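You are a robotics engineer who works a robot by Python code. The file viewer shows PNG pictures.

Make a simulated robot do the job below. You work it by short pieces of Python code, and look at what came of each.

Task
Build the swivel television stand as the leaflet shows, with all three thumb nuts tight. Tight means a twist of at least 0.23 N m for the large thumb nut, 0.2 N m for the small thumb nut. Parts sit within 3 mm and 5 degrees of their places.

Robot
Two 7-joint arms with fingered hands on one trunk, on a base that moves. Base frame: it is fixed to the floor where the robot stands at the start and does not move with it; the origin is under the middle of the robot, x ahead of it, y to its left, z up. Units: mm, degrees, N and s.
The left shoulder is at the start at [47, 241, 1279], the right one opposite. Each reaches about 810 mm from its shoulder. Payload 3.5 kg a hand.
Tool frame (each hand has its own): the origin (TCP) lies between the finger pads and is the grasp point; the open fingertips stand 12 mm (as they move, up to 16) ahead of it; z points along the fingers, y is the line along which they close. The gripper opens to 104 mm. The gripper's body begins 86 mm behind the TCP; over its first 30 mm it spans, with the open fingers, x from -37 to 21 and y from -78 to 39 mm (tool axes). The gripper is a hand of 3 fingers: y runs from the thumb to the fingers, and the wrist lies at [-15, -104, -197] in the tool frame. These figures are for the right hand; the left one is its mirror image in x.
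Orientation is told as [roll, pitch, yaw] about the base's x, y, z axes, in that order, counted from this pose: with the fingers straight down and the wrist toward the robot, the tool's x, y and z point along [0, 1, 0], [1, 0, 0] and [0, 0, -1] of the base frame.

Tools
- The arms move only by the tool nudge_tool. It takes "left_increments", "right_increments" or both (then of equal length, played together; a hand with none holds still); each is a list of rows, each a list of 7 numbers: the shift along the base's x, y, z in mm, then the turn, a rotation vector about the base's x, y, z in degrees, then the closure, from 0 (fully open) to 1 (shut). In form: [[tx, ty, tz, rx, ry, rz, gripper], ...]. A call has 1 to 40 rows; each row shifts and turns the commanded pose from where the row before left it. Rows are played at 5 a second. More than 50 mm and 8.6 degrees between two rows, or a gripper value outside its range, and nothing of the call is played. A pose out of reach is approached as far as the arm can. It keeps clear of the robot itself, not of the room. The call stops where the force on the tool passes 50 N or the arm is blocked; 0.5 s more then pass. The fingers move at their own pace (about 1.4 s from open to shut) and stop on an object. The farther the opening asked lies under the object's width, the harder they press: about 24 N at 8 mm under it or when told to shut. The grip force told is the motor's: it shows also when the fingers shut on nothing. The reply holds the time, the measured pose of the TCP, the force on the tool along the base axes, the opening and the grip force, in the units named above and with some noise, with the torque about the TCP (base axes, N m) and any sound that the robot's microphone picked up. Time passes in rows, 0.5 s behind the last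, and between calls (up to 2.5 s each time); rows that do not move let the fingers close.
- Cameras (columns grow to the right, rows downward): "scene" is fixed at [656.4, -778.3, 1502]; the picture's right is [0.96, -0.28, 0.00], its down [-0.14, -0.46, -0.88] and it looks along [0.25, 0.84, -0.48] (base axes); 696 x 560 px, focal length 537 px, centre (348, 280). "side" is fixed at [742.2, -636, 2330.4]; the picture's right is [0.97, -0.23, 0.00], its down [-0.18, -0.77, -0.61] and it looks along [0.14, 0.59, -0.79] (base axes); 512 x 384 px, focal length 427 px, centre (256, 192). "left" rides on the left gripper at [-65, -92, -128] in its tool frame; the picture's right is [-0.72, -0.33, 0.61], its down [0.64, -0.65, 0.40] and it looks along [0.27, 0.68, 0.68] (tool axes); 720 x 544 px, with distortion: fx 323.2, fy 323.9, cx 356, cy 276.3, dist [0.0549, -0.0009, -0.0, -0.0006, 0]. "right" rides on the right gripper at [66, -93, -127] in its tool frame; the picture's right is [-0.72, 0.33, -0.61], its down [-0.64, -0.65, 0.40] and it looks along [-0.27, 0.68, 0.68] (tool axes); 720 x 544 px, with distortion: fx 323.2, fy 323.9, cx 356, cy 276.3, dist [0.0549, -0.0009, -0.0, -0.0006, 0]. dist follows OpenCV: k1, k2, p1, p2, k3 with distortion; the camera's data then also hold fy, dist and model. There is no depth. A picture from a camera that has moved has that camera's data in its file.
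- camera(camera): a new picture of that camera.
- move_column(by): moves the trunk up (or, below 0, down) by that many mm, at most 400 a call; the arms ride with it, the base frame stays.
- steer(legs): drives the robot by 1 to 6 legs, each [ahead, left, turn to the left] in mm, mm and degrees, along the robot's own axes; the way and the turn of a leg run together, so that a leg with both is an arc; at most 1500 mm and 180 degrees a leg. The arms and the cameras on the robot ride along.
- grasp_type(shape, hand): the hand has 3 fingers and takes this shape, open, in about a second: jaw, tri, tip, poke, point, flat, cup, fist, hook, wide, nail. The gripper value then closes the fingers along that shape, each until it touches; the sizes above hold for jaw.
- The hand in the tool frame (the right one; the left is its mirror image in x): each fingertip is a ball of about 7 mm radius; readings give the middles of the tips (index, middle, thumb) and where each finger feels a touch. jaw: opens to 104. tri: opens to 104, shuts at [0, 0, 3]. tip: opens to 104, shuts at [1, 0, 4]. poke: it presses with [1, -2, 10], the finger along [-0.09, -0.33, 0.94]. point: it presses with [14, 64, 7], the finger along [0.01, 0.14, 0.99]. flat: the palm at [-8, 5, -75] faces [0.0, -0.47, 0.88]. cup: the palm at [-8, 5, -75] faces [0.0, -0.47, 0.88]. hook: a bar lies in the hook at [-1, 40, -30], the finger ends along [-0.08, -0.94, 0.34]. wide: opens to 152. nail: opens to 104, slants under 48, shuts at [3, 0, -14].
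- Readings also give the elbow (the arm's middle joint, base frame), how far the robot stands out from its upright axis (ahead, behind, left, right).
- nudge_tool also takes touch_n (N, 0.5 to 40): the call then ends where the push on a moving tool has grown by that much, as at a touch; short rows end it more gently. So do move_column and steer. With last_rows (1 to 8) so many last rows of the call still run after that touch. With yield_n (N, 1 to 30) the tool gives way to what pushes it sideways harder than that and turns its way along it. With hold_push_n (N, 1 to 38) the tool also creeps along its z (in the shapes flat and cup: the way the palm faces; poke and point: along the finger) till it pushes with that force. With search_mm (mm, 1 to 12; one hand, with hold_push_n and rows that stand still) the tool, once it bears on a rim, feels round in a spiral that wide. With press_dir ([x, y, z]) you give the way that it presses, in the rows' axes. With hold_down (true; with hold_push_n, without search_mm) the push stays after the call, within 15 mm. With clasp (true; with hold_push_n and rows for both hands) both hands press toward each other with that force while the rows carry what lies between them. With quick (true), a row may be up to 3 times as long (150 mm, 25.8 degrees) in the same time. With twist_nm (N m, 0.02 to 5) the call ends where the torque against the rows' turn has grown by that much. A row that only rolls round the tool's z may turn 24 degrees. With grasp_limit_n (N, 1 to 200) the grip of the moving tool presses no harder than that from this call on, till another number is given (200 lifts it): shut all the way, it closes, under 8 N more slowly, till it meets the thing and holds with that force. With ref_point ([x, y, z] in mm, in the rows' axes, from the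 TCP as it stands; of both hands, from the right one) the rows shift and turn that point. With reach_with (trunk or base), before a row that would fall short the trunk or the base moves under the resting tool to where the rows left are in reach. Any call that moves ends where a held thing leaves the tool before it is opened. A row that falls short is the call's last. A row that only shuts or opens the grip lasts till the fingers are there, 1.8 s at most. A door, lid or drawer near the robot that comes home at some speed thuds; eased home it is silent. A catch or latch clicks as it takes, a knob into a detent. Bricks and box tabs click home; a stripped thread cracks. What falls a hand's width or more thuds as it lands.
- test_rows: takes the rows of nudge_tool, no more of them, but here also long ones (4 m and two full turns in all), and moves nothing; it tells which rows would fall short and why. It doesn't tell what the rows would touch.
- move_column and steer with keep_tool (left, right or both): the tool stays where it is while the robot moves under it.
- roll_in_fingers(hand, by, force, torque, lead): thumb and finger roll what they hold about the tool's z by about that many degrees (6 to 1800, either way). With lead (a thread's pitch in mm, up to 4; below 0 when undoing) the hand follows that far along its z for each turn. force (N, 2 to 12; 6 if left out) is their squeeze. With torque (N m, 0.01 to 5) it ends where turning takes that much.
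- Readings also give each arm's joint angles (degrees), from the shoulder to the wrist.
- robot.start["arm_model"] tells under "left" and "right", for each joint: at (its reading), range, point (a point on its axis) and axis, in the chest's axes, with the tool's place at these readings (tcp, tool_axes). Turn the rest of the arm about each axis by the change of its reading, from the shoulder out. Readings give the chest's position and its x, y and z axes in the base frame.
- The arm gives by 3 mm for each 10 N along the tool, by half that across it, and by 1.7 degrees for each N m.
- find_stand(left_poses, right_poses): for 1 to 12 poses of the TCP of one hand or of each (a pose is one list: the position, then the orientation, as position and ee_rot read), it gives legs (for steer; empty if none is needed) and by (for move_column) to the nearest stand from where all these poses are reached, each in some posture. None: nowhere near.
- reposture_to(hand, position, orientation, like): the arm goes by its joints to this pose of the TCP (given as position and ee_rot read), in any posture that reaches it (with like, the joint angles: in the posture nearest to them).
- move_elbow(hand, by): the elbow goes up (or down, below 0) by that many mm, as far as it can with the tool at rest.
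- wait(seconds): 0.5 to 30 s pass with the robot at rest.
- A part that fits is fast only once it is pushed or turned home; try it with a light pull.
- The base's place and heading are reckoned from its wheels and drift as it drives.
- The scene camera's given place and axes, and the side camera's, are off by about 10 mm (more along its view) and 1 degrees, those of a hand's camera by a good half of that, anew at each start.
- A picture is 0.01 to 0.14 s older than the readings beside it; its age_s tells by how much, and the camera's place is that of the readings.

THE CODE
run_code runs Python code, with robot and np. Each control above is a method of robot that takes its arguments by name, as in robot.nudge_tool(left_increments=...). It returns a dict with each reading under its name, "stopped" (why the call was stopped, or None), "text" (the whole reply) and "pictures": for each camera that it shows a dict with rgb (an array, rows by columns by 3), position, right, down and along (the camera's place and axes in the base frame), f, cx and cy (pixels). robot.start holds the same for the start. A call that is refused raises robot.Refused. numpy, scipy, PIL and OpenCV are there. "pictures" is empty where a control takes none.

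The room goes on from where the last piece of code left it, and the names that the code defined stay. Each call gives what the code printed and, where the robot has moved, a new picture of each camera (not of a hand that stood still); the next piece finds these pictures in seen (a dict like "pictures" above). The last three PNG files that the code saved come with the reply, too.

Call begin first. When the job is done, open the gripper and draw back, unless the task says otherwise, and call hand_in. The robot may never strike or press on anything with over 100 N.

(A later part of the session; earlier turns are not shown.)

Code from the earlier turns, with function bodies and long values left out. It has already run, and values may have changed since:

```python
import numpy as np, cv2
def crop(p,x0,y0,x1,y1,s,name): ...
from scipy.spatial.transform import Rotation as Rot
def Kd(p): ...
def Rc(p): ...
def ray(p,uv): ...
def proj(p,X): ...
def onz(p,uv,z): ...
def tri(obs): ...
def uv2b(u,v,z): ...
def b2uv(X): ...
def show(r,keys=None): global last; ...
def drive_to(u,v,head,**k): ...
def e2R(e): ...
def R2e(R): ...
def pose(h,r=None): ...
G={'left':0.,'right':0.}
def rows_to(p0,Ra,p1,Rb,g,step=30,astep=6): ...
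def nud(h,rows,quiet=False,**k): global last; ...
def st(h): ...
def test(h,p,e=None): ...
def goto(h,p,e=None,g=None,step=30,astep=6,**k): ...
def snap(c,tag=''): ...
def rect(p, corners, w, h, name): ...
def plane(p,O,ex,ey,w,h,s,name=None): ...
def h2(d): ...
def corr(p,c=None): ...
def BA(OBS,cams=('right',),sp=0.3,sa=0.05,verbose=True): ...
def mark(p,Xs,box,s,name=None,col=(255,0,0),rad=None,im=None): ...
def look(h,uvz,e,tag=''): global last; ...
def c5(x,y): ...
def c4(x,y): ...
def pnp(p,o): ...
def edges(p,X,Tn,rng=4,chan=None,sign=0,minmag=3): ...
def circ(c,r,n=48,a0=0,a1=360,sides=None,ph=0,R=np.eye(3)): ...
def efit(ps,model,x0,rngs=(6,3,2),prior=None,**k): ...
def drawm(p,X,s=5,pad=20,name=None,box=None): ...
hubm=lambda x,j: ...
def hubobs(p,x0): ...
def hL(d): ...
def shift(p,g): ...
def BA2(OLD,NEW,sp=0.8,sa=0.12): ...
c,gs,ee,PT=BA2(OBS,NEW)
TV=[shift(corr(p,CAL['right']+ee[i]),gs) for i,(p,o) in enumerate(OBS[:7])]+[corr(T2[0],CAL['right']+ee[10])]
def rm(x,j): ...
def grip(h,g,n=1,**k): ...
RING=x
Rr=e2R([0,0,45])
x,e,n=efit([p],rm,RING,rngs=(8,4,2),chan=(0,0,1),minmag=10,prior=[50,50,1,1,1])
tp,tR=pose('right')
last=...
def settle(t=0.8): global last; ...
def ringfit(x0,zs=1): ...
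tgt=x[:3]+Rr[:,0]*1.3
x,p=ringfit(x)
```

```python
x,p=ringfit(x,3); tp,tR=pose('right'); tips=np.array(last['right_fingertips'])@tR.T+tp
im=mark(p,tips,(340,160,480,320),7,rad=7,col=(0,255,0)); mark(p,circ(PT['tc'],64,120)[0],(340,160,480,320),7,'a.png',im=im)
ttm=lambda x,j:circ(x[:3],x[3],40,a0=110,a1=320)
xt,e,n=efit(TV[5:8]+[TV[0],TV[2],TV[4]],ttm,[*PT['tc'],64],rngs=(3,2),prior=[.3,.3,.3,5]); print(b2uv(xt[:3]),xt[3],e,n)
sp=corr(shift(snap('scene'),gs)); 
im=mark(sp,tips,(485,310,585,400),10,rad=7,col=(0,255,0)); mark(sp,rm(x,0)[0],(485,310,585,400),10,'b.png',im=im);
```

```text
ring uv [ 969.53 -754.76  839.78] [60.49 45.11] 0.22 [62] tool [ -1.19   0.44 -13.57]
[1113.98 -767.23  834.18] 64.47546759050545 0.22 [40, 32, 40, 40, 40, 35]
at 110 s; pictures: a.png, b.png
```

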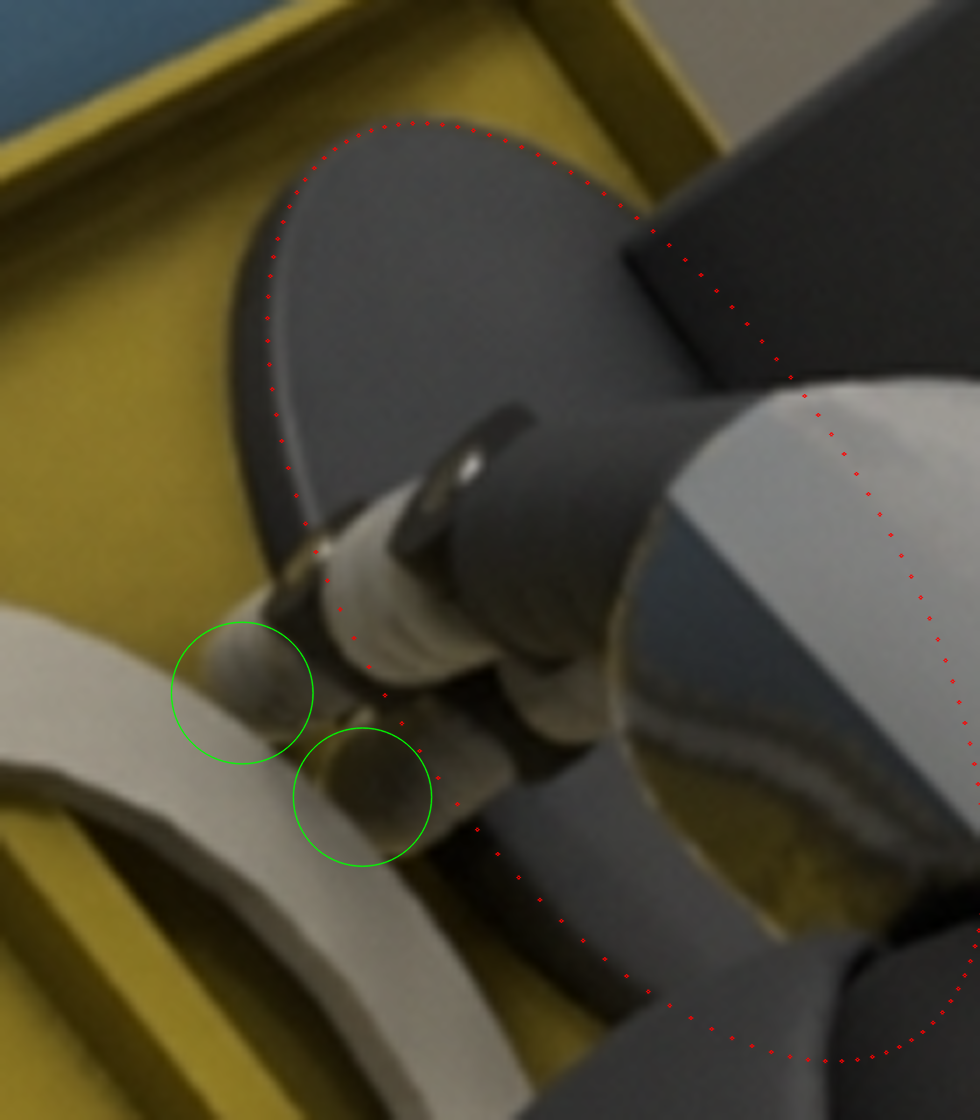

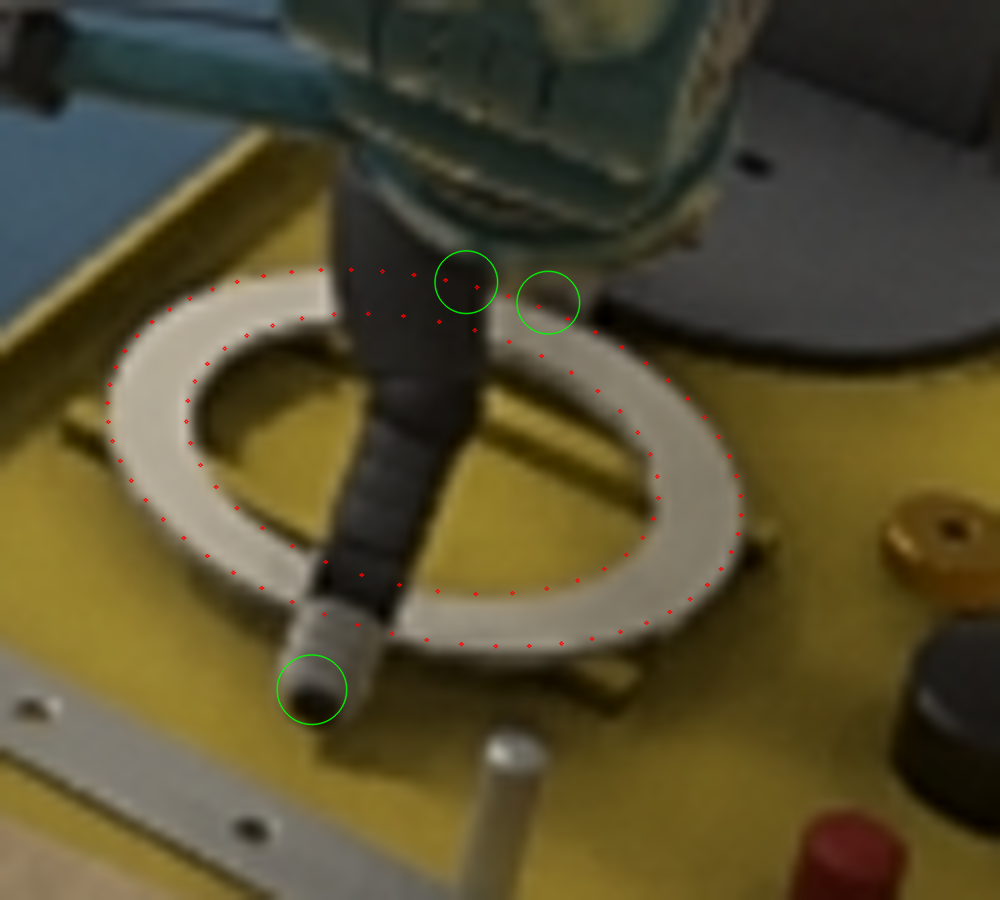

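```python
d=-Rr[:,1]*3
nud('right',[[d[0],d[1],1.5,0,0,0,G['right']]]); settle(); st('right')
r=nud('right',[[0,0,-.8,0,0,0,G['right']]]*14,touch_n=2.5); settle(); st('right'); print(last['right_fingertips'])
x2,p=ringfit(x,3)
```

```text
right stop: None |uv [ 966.9 -753.8  826.2] [-0.1, -0.2, 45.3] F [0.3, -0.7, -0.2] T [0.04, -0.02, 0.03] w 132.8 gf 0.1
right stop: None |uv [ 966.9 -754.1  826.2] [-0.1, -0.1, 45.3] F [-0.4, 1.5, -0.3] T [0.01, 0.0, 0.0] w 132.8 gf 0.1
right stop: stopped in row 5 (right hand): the force on the tool changed by as much as was asked; the commanded pose now lies on the row's line, as far along as the tool got |uv [ 967.4 -755.6  825.8] [-0.1, -0.2, 45.3] F [0.7, -0.5, 0.7] T [0.09, -0.06, 0.03] w 133.6 gf 0.0
   right_touch [None, [-7.2, 78.3, 1.1], None]
right stop: None |uv [ 967.6 -755.5  826.1] [0.0, -0.3, 45.3] F [-0.8, -0.3, 1.1] T [0.08, -0.09, 0.04] w 133.0 gf 0.1
   right_touch [None, [-7.3, 78.0, 2.0], None]
[[5.5, 73.1, -5.5], [-11.1, 73.8, -4.5], [-0.1, -74.7, -7.2]]
ring uv [ 970.4  -754.68  838.83] [60.48 45.1 ] 0.22 [62] tool [  0.4    2.97 -12.71]
at 114 s; pictures: scene, side
```

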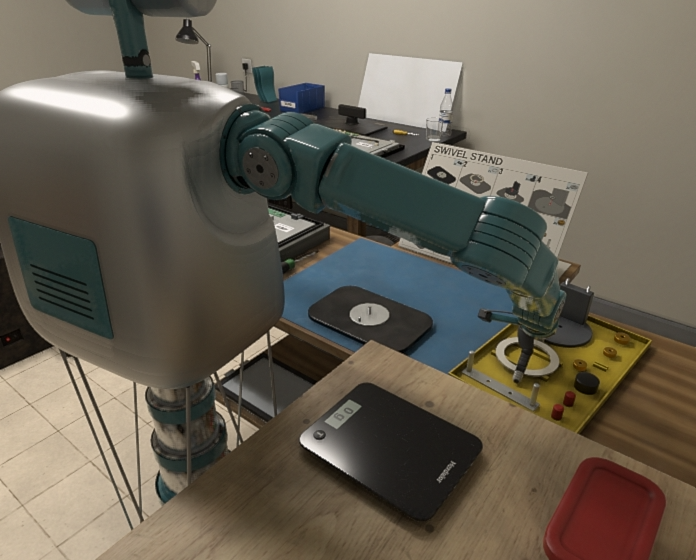

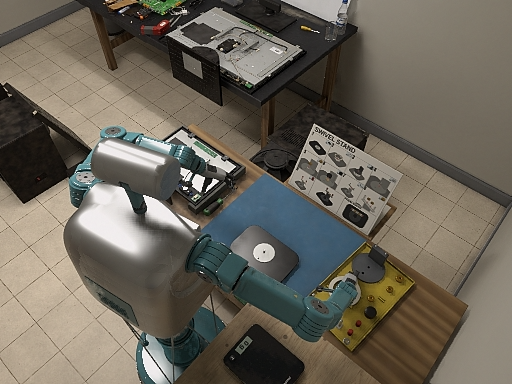

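```python
tgt=x2[:3]+Rr[:,0]*1.3
goto('right',[tgt[0],tgt[1],835.5],[0,0,45],step=4); settle(); st('right')
r=grip('right',.4,grasp_limit_n=8); settle(); st('right'); print(last['right_fingertips'])
x3,p=ringfit(x2,3)
nud('right',[[0,0,5,0,0,0,.4]]*4); settle(); st('right');print(last['right_fingertips'])
```

```text
right stop: None |uv [ 969.6 -751.3  835.5] [0.4, 0.0, 44.7] F [1.1, 0.5, -0.5] T [-0.04, 0.02, 0.01] w 132.9 gf 0.0
right stop: None |uv [ 969.8 -751.5  835.3] [0.3, -0.1, 44.8] F [-1.3, -1.0, -0.1] T [-0.03, -0.01, -0.05] w 132.9 gf 0.0
right stop: None |uv [ 971.2 -751.6  837.5] [0.3, -0.3, 44.8] F [0.1, 0.0, 2.8] T [0.1, -0.08, -0.01] w 112.1 gf 8.3
   right_touch [[4.9, 56.8, 0.8], [-11.8, 55.8, 2.0], [-0.2, -60.8, -1.8]]
right stop: None |uv [ 971.1 -751.8  837.3] [0.2, -0.3, 44.8] F [-0.9, 0.0, 4.2] T [0.05, -0.1, 0.0] w 110.4 gf 7.4
   right_touch [[5.4, 57.6, 1.1], [-12.0, 57.7, 1.9], [-0.2, -60.3, -2.2]]
[[6.7, 63.1, 1.1], [-11.4, 62.3, 2.0], [1.2, -64.9, -1.1]]
ring uv [ 971.04 -754.48  838.84] [60.48 45.1 ] 0.43 [61] tool [-2.67 -0.45 -1.55]
right stop: stopped in row 4 (right hand): the held thing left the tool; the commanded pose is now the measured one |uv [ 970.9 -752.1  852.1] [0.3, 0.1, 44.9] F [0.0, 0.5, 0.8] T [-0.03, 0.0, -0.01] w 99.8 gf 8.8
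right stop: None |uv [ 970.8 -752.   852.1] [0.3, 0.1, 44.9] F [-0.4, -0.2, -0.2] T [-0.01, -0.02, -0.01] w 91.1 gf 0.1
[[6.8, 52.7, 4.7], [-11.3, 51.8, 3.8], [0.1, -53.9, 3.7]]
at 120 s; pictures: scene, right, side
```

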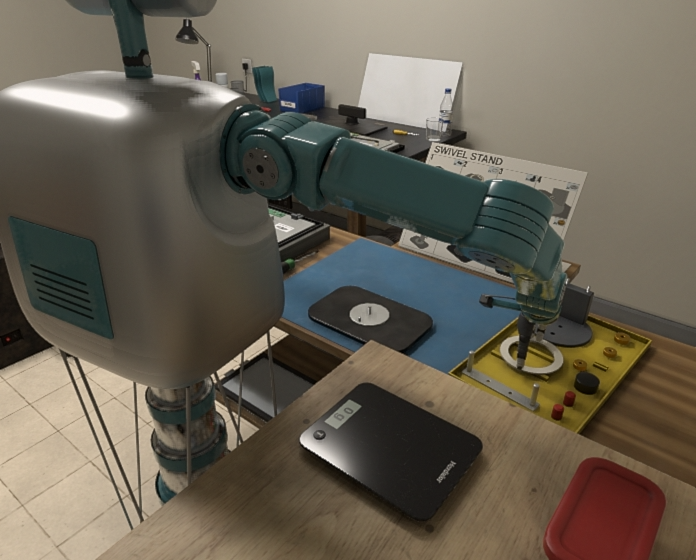

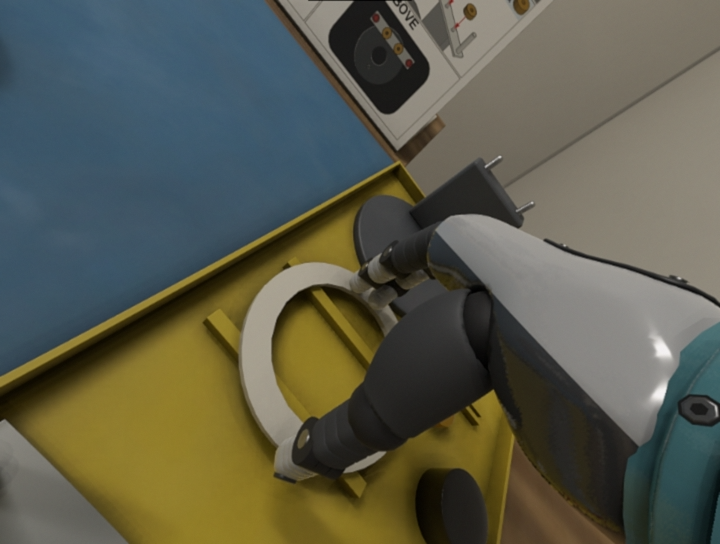

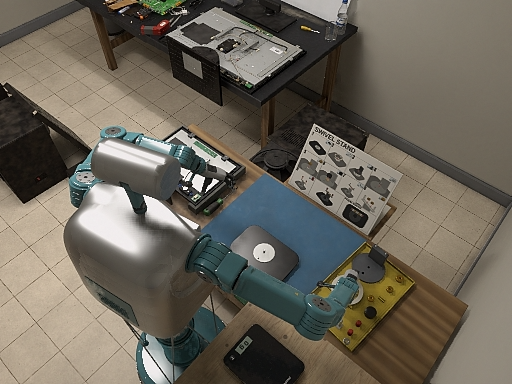

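```python
nud('right',[[0,0,25,0,0,0,.4]]*3)
last=robot.grasp_type(shape='jaw',hand='right'); G['right']=0
print(test('right',uv2b(964,-800,900),[0,0,-58])['text'].split('\n')[0])
goto('right',uv2b(964,-800,900),[0,0,-58],g=.7); settle(1.2); print(last['right_fingertips'],last['right_joint angles'])
p=corr(snap('right')); x4,e,n=efit([p],rm,x3,rngs=(20,10,6,3,2),chan=(0,0,1),minmag=10,prior=[50,50,1,.3,.3]); print(b2uv(x4[:3]),x4[3:],e,n)
drawm(p,rm(x4,0)[0],s=3,pad=70,name='a.png');
```

```text
right stop: None |uv [ 970.  -752.3  926.5] [0.2, -0.1, 45.0] F [-0.2, 0.1, 0.4] T [0.01, -0.03, 0.0] w 91.1 gf 0.2
every row is in reach
right stop: None |uv [ 966.9 -800.   899.1] [0.0, 0.3, -58.2] F [-0.3, 0.3, 0.3] T [-0.03, 0.01, -0.02] w 30.6 gf 0.1
[[5.5, 23.4, 4.0], [-10.6, 22.4, 3.8], [0.1, -23.7, 2.5]] [30.0, 70.6, -43.7, 86.0, 39.9, -90.2, 119.3]
[ 979.04 -758.33  839.02] [60.53 45.11] 0.11 [84]
at 127 s; pictures: scene, right, side, a.png
```

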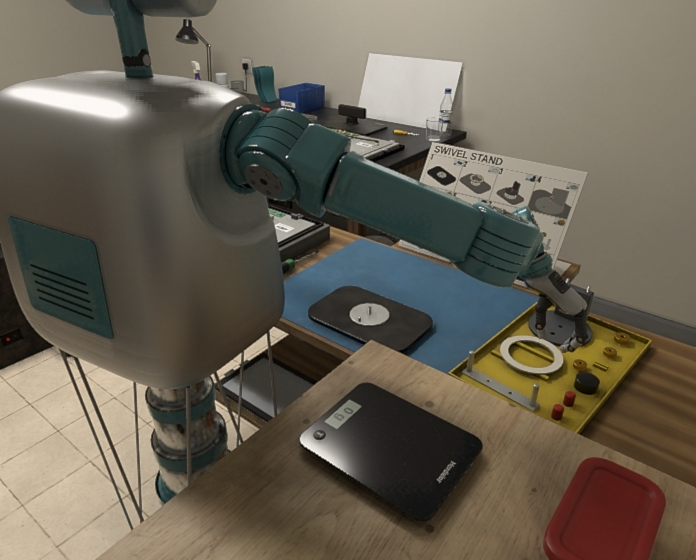

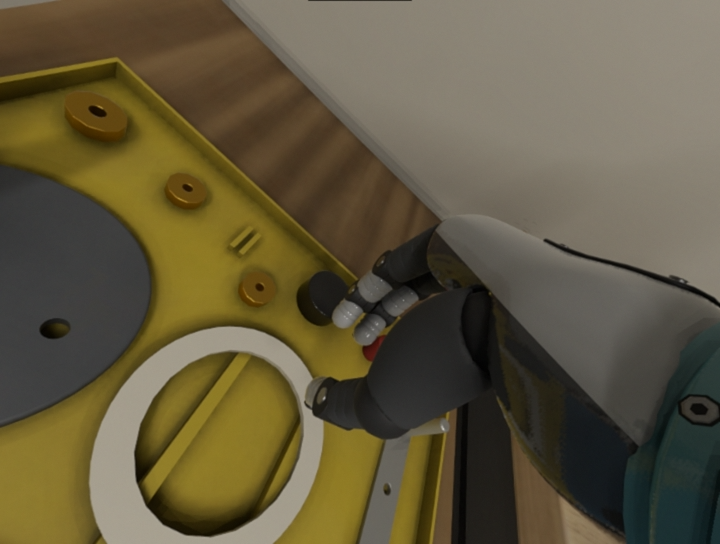

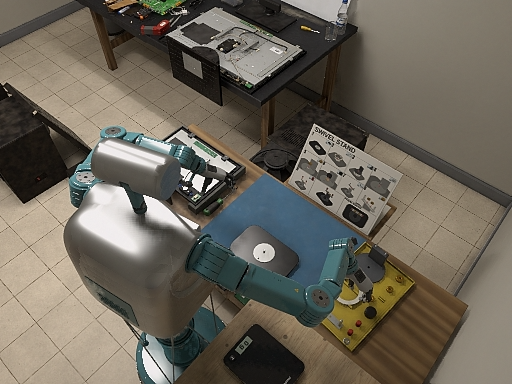

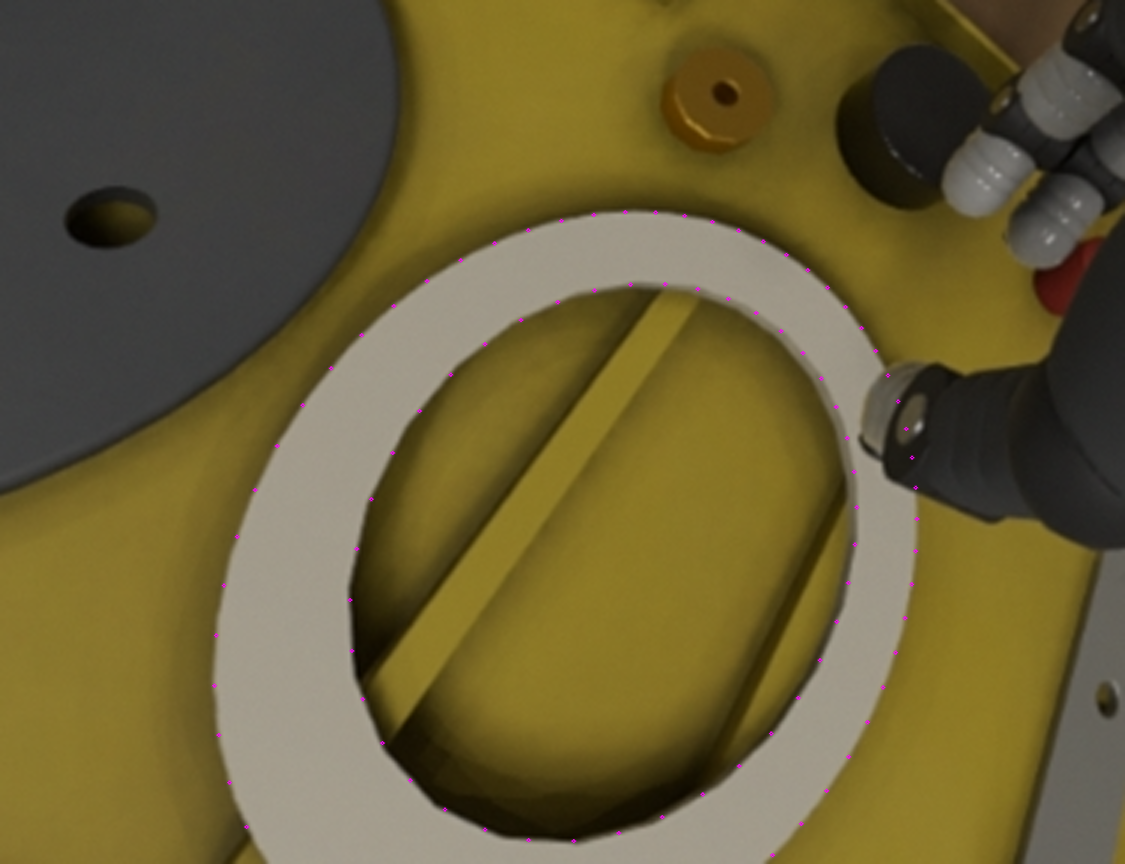

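```python
Rr=e2R([0,0,-64]); 
def ringtgt(x): return x[:3]+Rr[:,1]*52.7+Rr[:,0]*1.2
tgt=ringtgt(x4)
goto('right',[tgt[0],tgt[1],858],[0,0,-64],step=12); settle(); x4,p=ringfit(x4); tgt=ringtgt(x4)
goto('right',[tgt[0],tgt[1],846],[0,0,-64],step=4); settle(); x4,p=ringfit(x4); tgt=ringtgt(x4)
goto('right',[tgt[0],tgt[1],838.8],[0,0,-64],step=2,touch_n=4); settle(); x4,p=ringfit(x4); st('right')
```

```text
right stop: None |uv [ 970.4 -811.   859.4] [0.2, -0.3, -63.9] F [-0.6, 0.0, 0.6] T [0.03, 0.01, 0.0] w 30.6 gf 0.0
ring uv [ 979.11 -757.74  839.19] [60.53 45.15] 0.14 [59] tool [ -1.06 -54.69  19.92]
right stop: None |uv [ 970.8 -809.3  845.2] [-0.1, 0.1, -64.0] F [-0.9, -0.7, 0.0] T [0.02, 0.03, 0.01] w 30.6 gf 0.0
ring uv [ 979.27 -757.32  838.07] [60.5  45.15] 0.13 [59] tool [ -0.64 -52.73   7.32]
right stop: None |uv [ 972.  -808.9  839.4] [-0.1, 0.2, -64.0] F [-0.1, 0.3, 0.7] T [0.03, 0.02, -0.02] w 30.6 gf 0.1
ring uv [ 978.93 -756.92  838.17] [60.52 45.15] 0.13 [58] tool [ -2.08 -52.35   1.43]
right stop: None |uv [ 971.9 -808.8  839.5] [-0.1, 0.1, -64.0] F [0.5, 0.2, -0.3] T [-0.04, -0.01, 0.02] w 30.6 gf 0.1
at 133 s; pictures: scene, right, side
```

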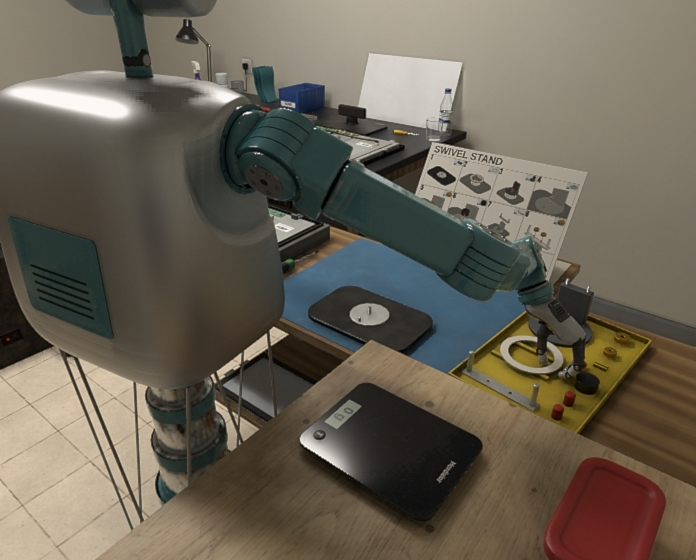

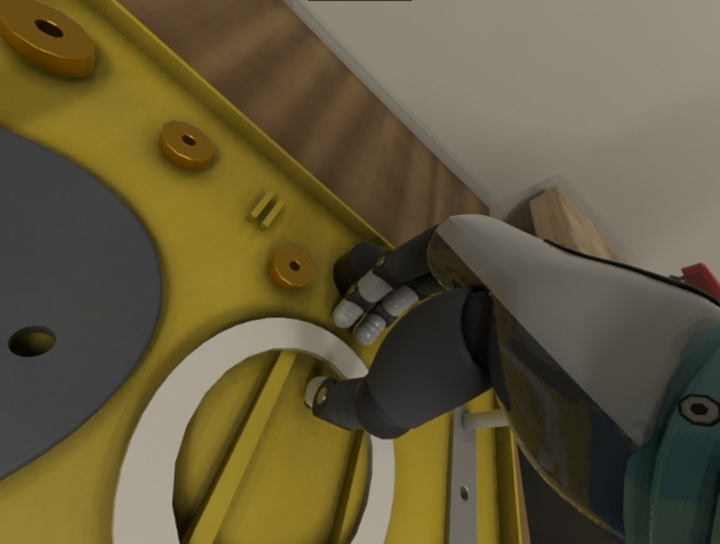

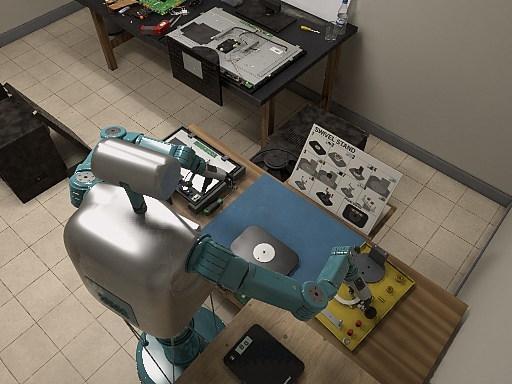

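```python
nud('right',[[0,0,-1.2,0,0,0,.7]]); 
r=grip('right',1,grasp_limit_n=12); settle(); st('right'); print(last['right_fingertips'])
nud('right',[[0,0,4,0,0,0,1]]*5); settle(); st('right');print(last['right_fingertips'])
def rmt(x,j):
    Rm=Rot.from_rotvec([x[3],x[4],0],degrees=True).as_matrix()
    a,b=circ(x[:3],60.5,60,R=Rm); c,d=circ(x[:3],45.1,40,R=Rm); return np.r_[a,c],np.r_[b,d]
p=corr(snap('right')); tp,tR=pose('right')
xr,e,n=efit([p],rmt,[*(tp+tR@[-2,-52.5,2]),0,0],rngs=(15,8,4,2),chan=(0,0,1),minmag=10); print(xr,e,n,tR.T@(xr[:3]-tp))
drawm(p,rmt(xr,0)[0],s=3,pad=40,name='a.png');
```

```text
right stop: None |uv [ 971.4 -809.1  839.1] [-0.1, 0.1, -64.0] F [0.3, 0.5, 0.2] T [-0.01, 0.0, 0.0] w 30.6 gf 0.1
right stop: None |uv [ 971.4 -809.2  839. ] [-0.1, 0.1, -64.0] F [-0.1, 0.2, 0.3] T [-0.01, -0.01, -0.01] w 5.6 gf 11.9
   right_touch [[4.5, 4.6, 4.3], [-9.5, 5.3, 4.0], [0.4, -7.6, 2.7]]
right stop: None |uv [ 971.4 -809.1  839. ] [-0.1, 0.1, -64.0] F [-0.2, -1.5, 0.0] T [-0.04, 0.0, -0.02] w 5.8 gf 12.4
   right_touch [[4.6, 4.6, 3.4], [-9.7, 3.8, 4.4], [0.1, -8.1, 2.9]]
[[6.9, 9.1, 3.6], [-10.8, 10.4, 4.2], [-0.4, -13.4, 3.0]]
right stop: None |uv [ 970.6 -809.9  858.8] [-0.1, 0.1, -64.0] F [-0.5, -0.3, -0.3] T [0.03, 0.02, -0.01] w 5.0 gf 11.7
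   right_touch [[5.3, 4.3, 4.4], [-10.3, 3.2, 4.3], [-0.4, -7.9, 3.3]]
right stop: None |uv [ 970.9 -809.7  858.6] [-0.1, 0.1, -64.0] F [0.3, -0.2, -0.4] T [0.03, 0.03, 0.03] w 5.0 gf 11.8
   right_touch [[4.8, 4.8, 3.8], [-10.0, 4.2, 3.6], [-0.4, -8.0, 3.5]]
[[6.9, 9.1, 3.6], [-11.4, 9.3, 4.1], [-0.4, -12.5, 2.5]]
[1236.71  -35.96  857.61   -1.03    0.11] 0.1 [51] [ -0.95 -54.36   1.09]
at 138 s; pictures: scene, right, side, a.png
```

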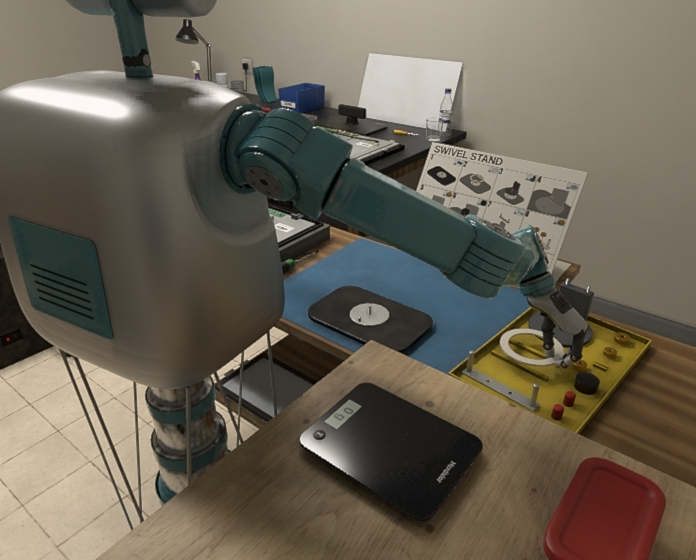

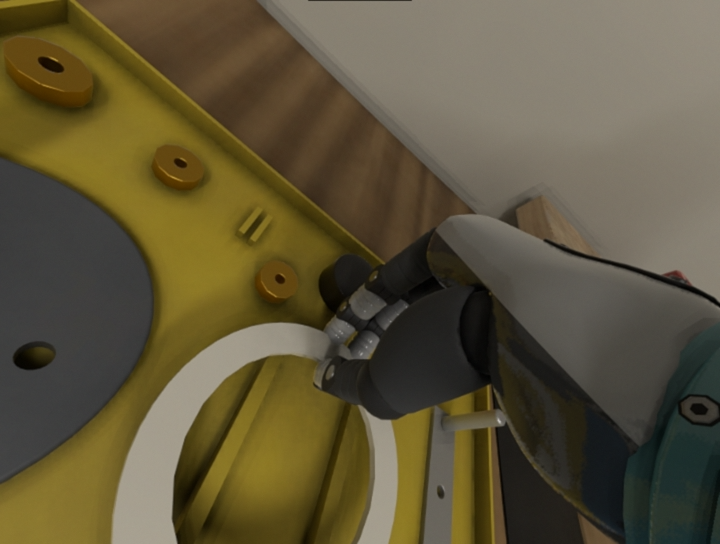

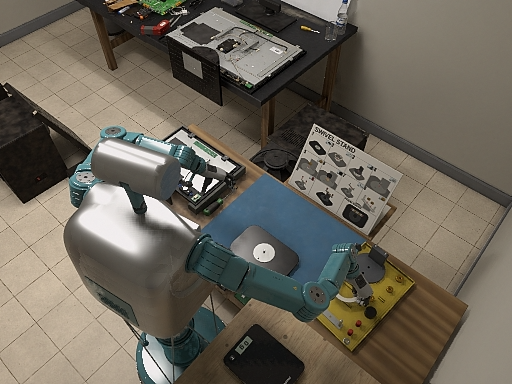

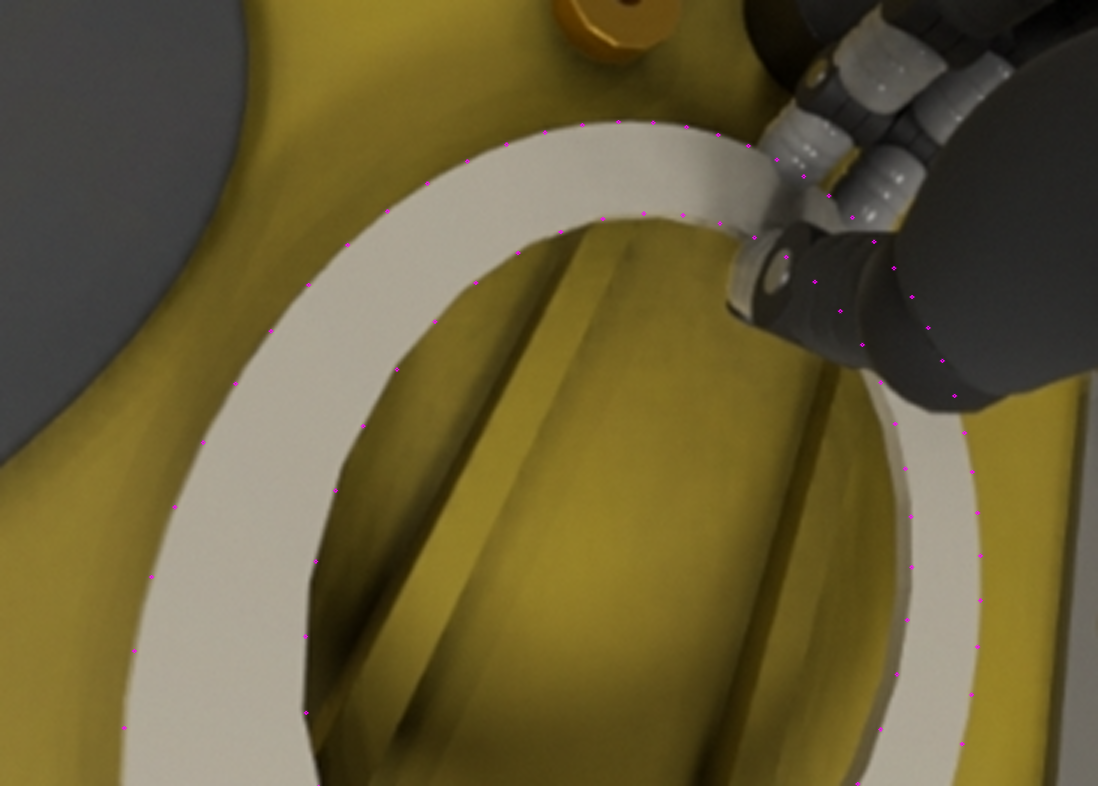

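```python
CT={}
def camtool(h):
    ps=[corr(snap(h)) for _ in range(2)]; settle(.5); tp,tR=pose(h); q=ps[-1]
    CT[h]=(tR.T@(q['position']-tp),Rc(q)@tR,q)
camtool('left'); camtool('right')
def vcam(h,p,e):
    t,Rm,q=CT[h]; Rt=e2R(e) if np.ndim(e)==1 else e; q=dict(q); q['position']=np.array(p)+Rt@t; q['right'],q['down'],q['along']=Rm@Rt.T; return q
HUBC=np.mean([PT[f'h{i}'] for i in range(4)],0); print(b2uv(HUBC))
for t,e in [((900,-270,890),[0,0,-15]),((890,-270,880),[0,0,-35]),((920,-280,880),[0,-10,-35])]:
    q=vcam('left',uv2b(*t),e); print(t,e,proj(q,HUBC),b2uv(q['position']),test('left',uv2b(*t),e)['text'].split('\n')[0])
nud('right',[[0,0,12,0,0,0,1]]*6)
Rr=e2R([0,0,0]); tgt=HUBC-Rr@[-1,-54.4,0]
goto('right',uv2b(950,-620,930),[0,0,-25],step=20,astep=4); goto('right',[tgt[0],tgt[1],900],[0,0,0],step=20,astep=4)
goto('left',uv2b(890,-265,890),[0,0,-30]); settle(1)
```

```text
[ 890.24 -423.25  839.77]
(900, -270, 890) [0, 0, -15] [[445.88 157.49]] [ 797.04 -247.09 1006.96] every row is in reach
(890, -270, 880) [0, 0, -35] [[367.31 183.09]] [ 801.08 -213.26  996.96] every row is in reach
(920, -280, 880) [0, -10, -35] [[419.19 192.89]] [ 824.88 -205.24  980.84] every row is in reach
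right stop: None |uv [ 971.5 -808.5  930.4] [-0.1, 0.1, -64.0] F [0.2, -0.1, 0.1] T [-0.03, -0.01, 0.02] w 5.0 gf 12.4
   right_touch [[4.9, 4.6, 3.9], [-9.7, 4.5, 3.8], [0.6, -8.2, 3.6]]
right stop: None |uv [ 949.8 -619.8  931.4] [-0.1, 0.0, -25.0] F [-0.4, 0.2, -0.5] T [0.0, 0.0, 0.02] w 5.0 gf 12.0
   right_touch [[4.7, 5.7, 3.7], [-9.7, 4.4, 4.0], [0.6, -8.7, 3.0]]
right stop: None |uv [ 937.3 -454.6  898.8] [0.2, -0.1, -0.3] F [-0.5, 0.0, -0.4] T [0.02, 0.0, 0.04] w 5.0 gf 11.7
   right_touch [[5.2, 5.1, 4.5], [-9.9, 3.7, 3.9], [0.1, -8.5, 3.2]]
left stop: None |uv [ 888.9 -265.1  889.4] [0.1, 0.0, -30.2] F [0.9, 0.3, 1.0] T [0.02, 0.01, -0.01] w 103.7 gf 0.0
   right_touch [[5.5, 5.7, 5.1], [-10.3, 5.9, 4.2], [0.5, -7.1, 3.4]]
at 148 s; pictures: scene, right, left, side
```

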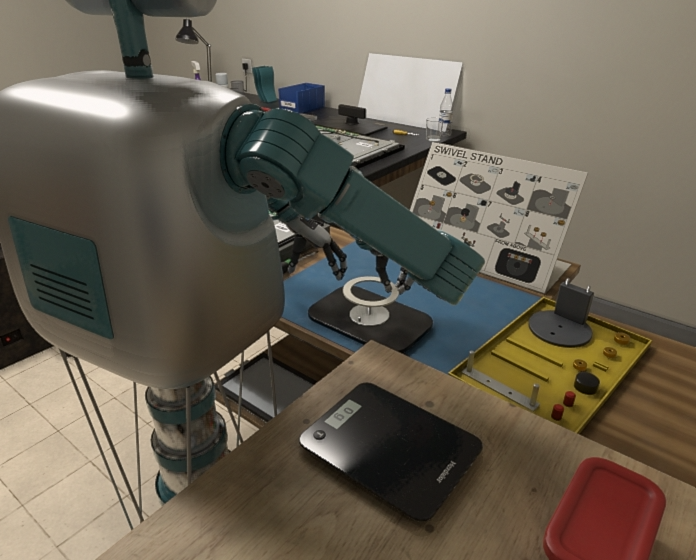

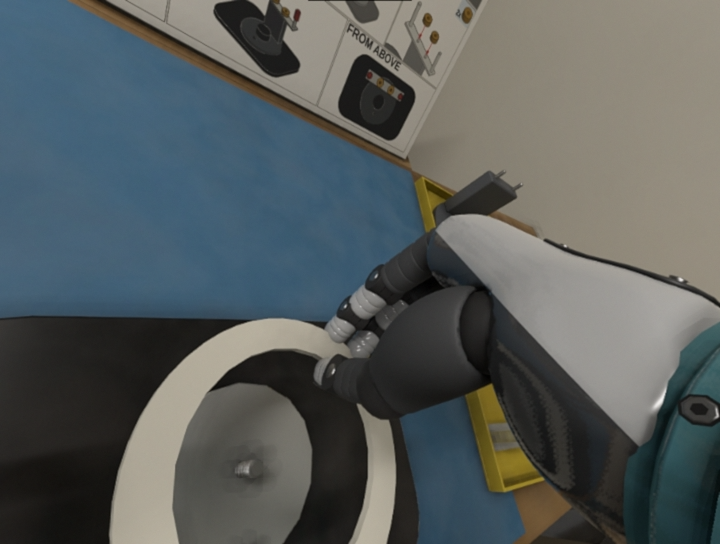

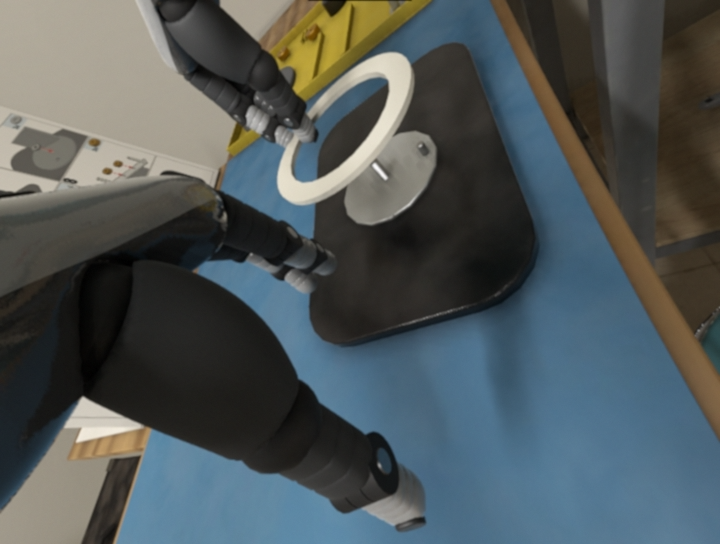

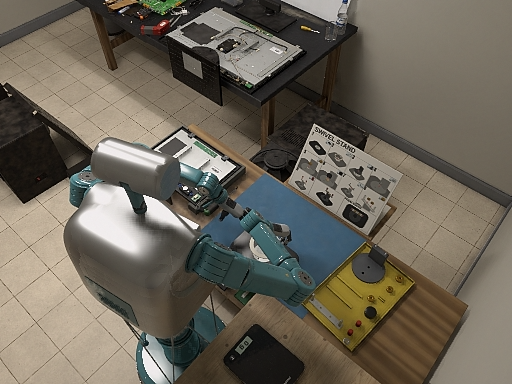

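```python
HPH=-8.1
def hubfit(p,x0=None,rngs=(8,4,2),z=839.8):
    x0=HUBC if x0 is None else x0
    m=lambda x,j:circ([x[0],x[1],z],x[2],48,sides=16,ph=HPH)
    x,e,n=efit([p],m,[x0[0],x0[1],44.5],rngs=rngs,prior=[20,20,.5],chan=(.33,.33,.33),minmag=8); return np.array([x[0],x[1],z]),x[2],e,n
pl=corr(snap('left')); hl=hubfit(pl); print(b2uv(hl[0]),hl[1:])
Rr=e2R([0,-3,0]); RT=np.array([-1,-54.4,1.1]); tgt=HUBC-Rr@RT-Rr[:,1]*2
goto('right',[tgt[0],tgt[1],858],Rr,step=8); settle(1)
def both():
    pr=corr(snap('right')); pl=corr(snap('left')); tp,tR=pose('right'); out=[]
    rv=Rot.from_matrix(tR@e2R([0,0,R2e(tR)[2]]).T).as_rotvec(degrees=True)
    for p in (pr,pl):
        x0=np.array([*(tp+tR@RT),rv[0],rv[1]-1])
        xr,e,n=efit([p],rmt,x0,rngs=(5,3,2),chan=(.33,.33,.33),minmag=8,prior=[20,20,.3,.3,.3]); h=hubfit(p,rngs=(4,3,2))
        print(p['cam'],'ring',b2uv(xr[:3]),xr[3:],e,n,'hub',b2uv(h[0]),h[1:],'ring-hub (base)',(xr[:3]-h[0]))
        drawm(p,np.r_[rmt(xr,0)[0],circ(h[0],h[1],48,sides=16,ph=HPH)[0]],s=4 if p is pr else 6,name=('a' if p is pr else 'b')+'.png'); out.append(xr[:3]-h[0])
    return out
o=both()
```

```text
[ 890.45 -422.78  839.8 ] (np.float64(44.857664521421434), 0.16, [46])
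right stop: None |uv [ 930.8 -452.8  858. ] [-0.2, -2.5, 0.0] F [-0.6, -0.5, -0.5] T [0.04, -0.03, 0.0] w 5.2 gf 11.7
   right_touch [[5.4, 6.8, 5.1], [-11.2, 4.1, 4.4], [-0.6, -7.3, 3.1]]
right ring [ 887.2  -422.82  854.8 ] [-0.05 -3.51] 0.24 [50] hub [ 888.86 -425.19  839.8 ] (np.float64(44.984398024230494), 0.18, [29]) ring-hub (base) [-2.74  0.94 15.  ]
left ring [ 887.88 -419.93  856.12] [-2.62 -3.4 ] 0.33 [88] hub [ 891.05 -424.4   839.8 ] (np.float64(44.538392294709695), 0.07, [27]) ring-hub (base) [-5.19  1.75 16.32]
at 151 s; pictures: scene, right, side, a.png, b.png
```

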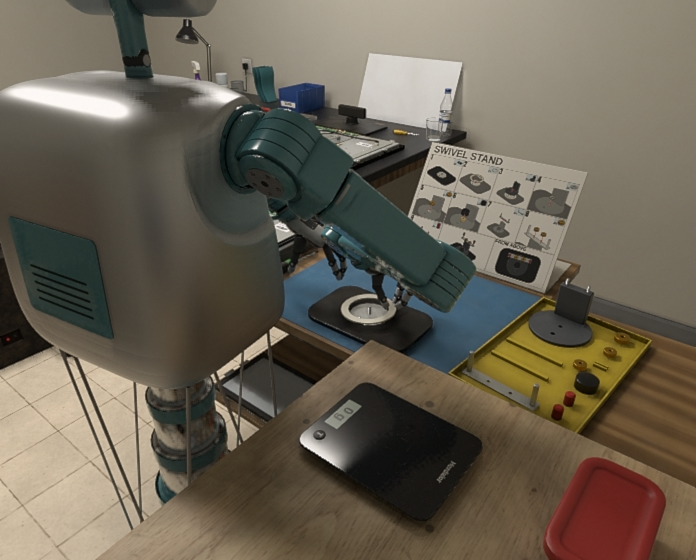

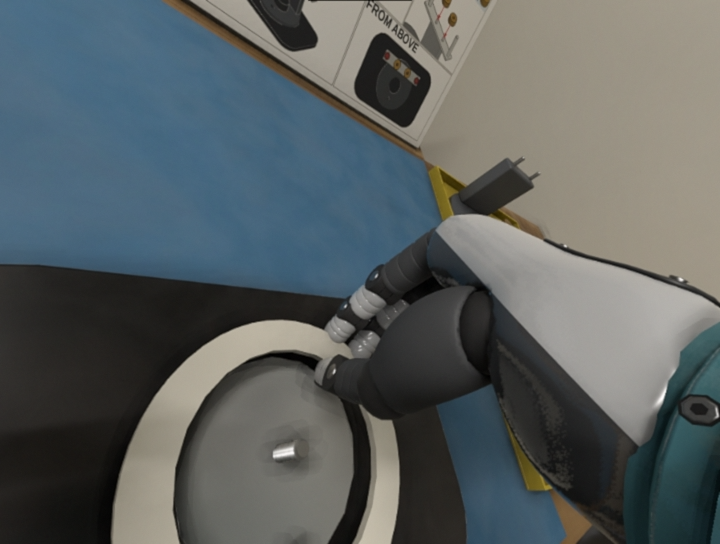

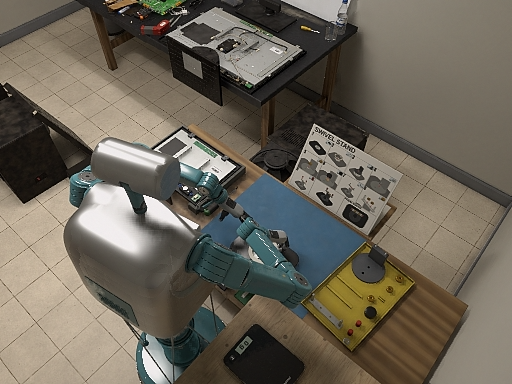

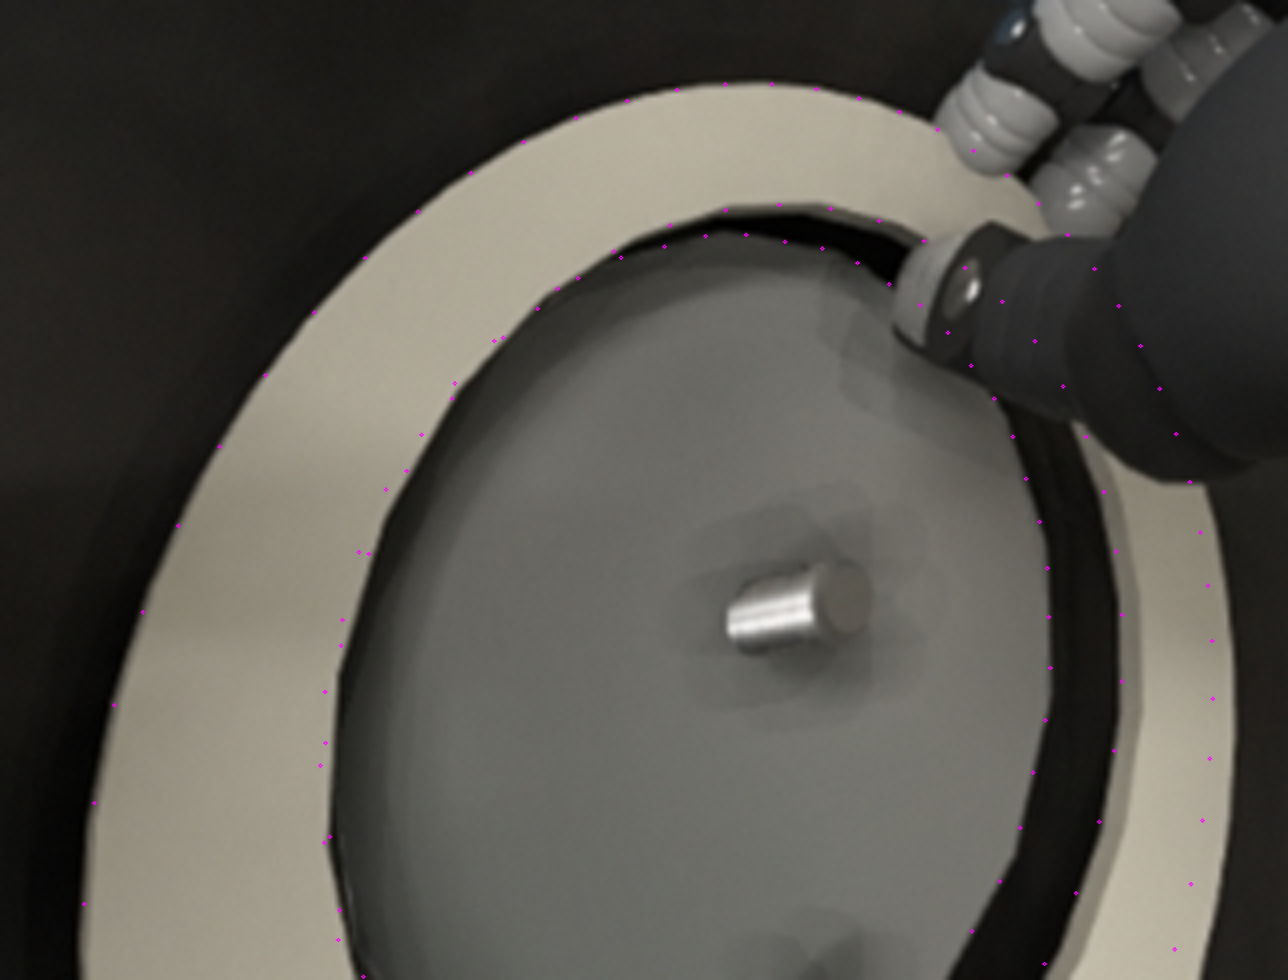

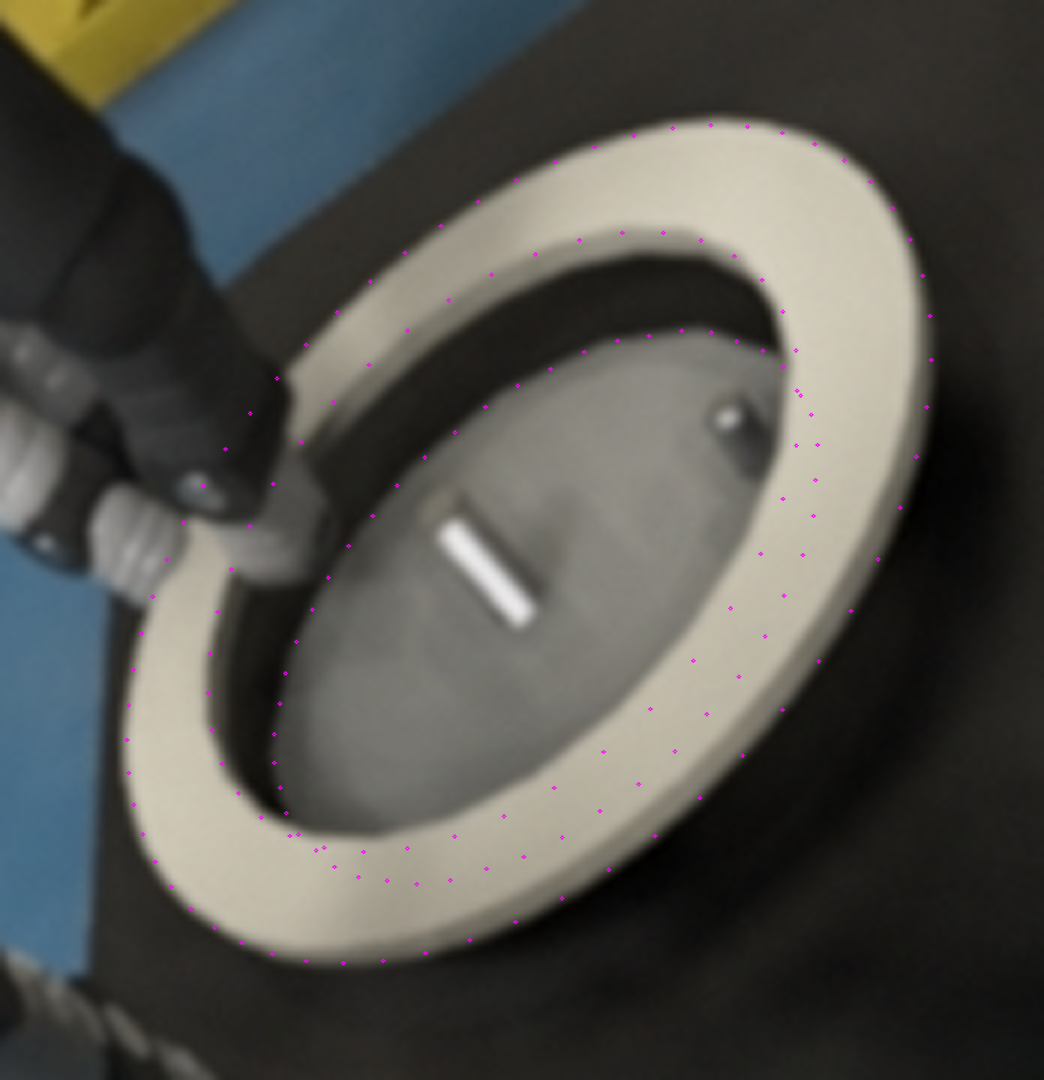

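```python
def sil(p,c,r,h,n=48,R=np.eye(3),inner=False,**k):
    """silhouette of cylinder with top centre c, height h (down)"""
    X,Tn=circ(c,r,n,R=R,**k); N=(X-c); N/=np.linalg.norm(N,axis=1,keepdims=True)
    if inner: N=-N
    vis=((p['position']-X)*N).sum(1)>0
    return X-np.outer(vis,R[:,2])*h,Tn
def ringm(ps):
    def m(x,j):
        Rm=Rot.from_rotvec([x[3],x[4],0],degrees=True).as_matrix()
        a,b=sil(ps[j],x[:3],60.4,3.2,60,Rm); c,d=sil(ps[j],x[:3],45.3,3.2,40,Rm,True); return np.r_[a,c],np.r_[b,d]
    return m
def reg(p,h):
    q=dict(p); q['position']=p['position']+(HUBC-h)*[1,1,0]; return q
pr=corr(snap('right')); pl=corr(snap('left')); tp,tR=pose('right')
hr=hubfit(pr,rngs=(4,3,2)); print(b2uv(hr[0]),hr[1:])
for ps in ([pr],[pl],[reg(pr,hr[0]),reg(pl,hl[0])]):
    xr,e,n=efit(ps,ringm(ps),[*(tp+tR@RT),0,-3.5],rngs=(10,6,4,3,2),chan=(.33,.33,.33),minmag=8); print(xr,e,n,xr[:3]-HUBC,tR.T@(xr[:3]-tp))
for j,nm in enumerate('ab'): drawm(ps[j],ringm(ps)(xr,j)[0],s=3+2*j,name=nm+'.png')
```

```text
[ 888.86 -425.19  839.8 ] (np.float64(44.9848893095354), 0.16, [29])
[965.7  179.54 858.63  -0.87  -0.82] 0.2 [56] [-3.29 -1.31 18.86] [ -1.26 -53.43  -2.76]
[965.73 181.94 857.17  -1.78  -1.81] 0.3 [96] [-3.27  1.09 17.4 ] [  1.14 -53.47  -1.31]
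[965.96 181.83 857.59  -1.75  -1.41] 0.53 [57, 96] [-3.04  0.98 17.82] [  1.03 -53.22  -1.72]
at 151 s; pictures: a.png, b.png
```

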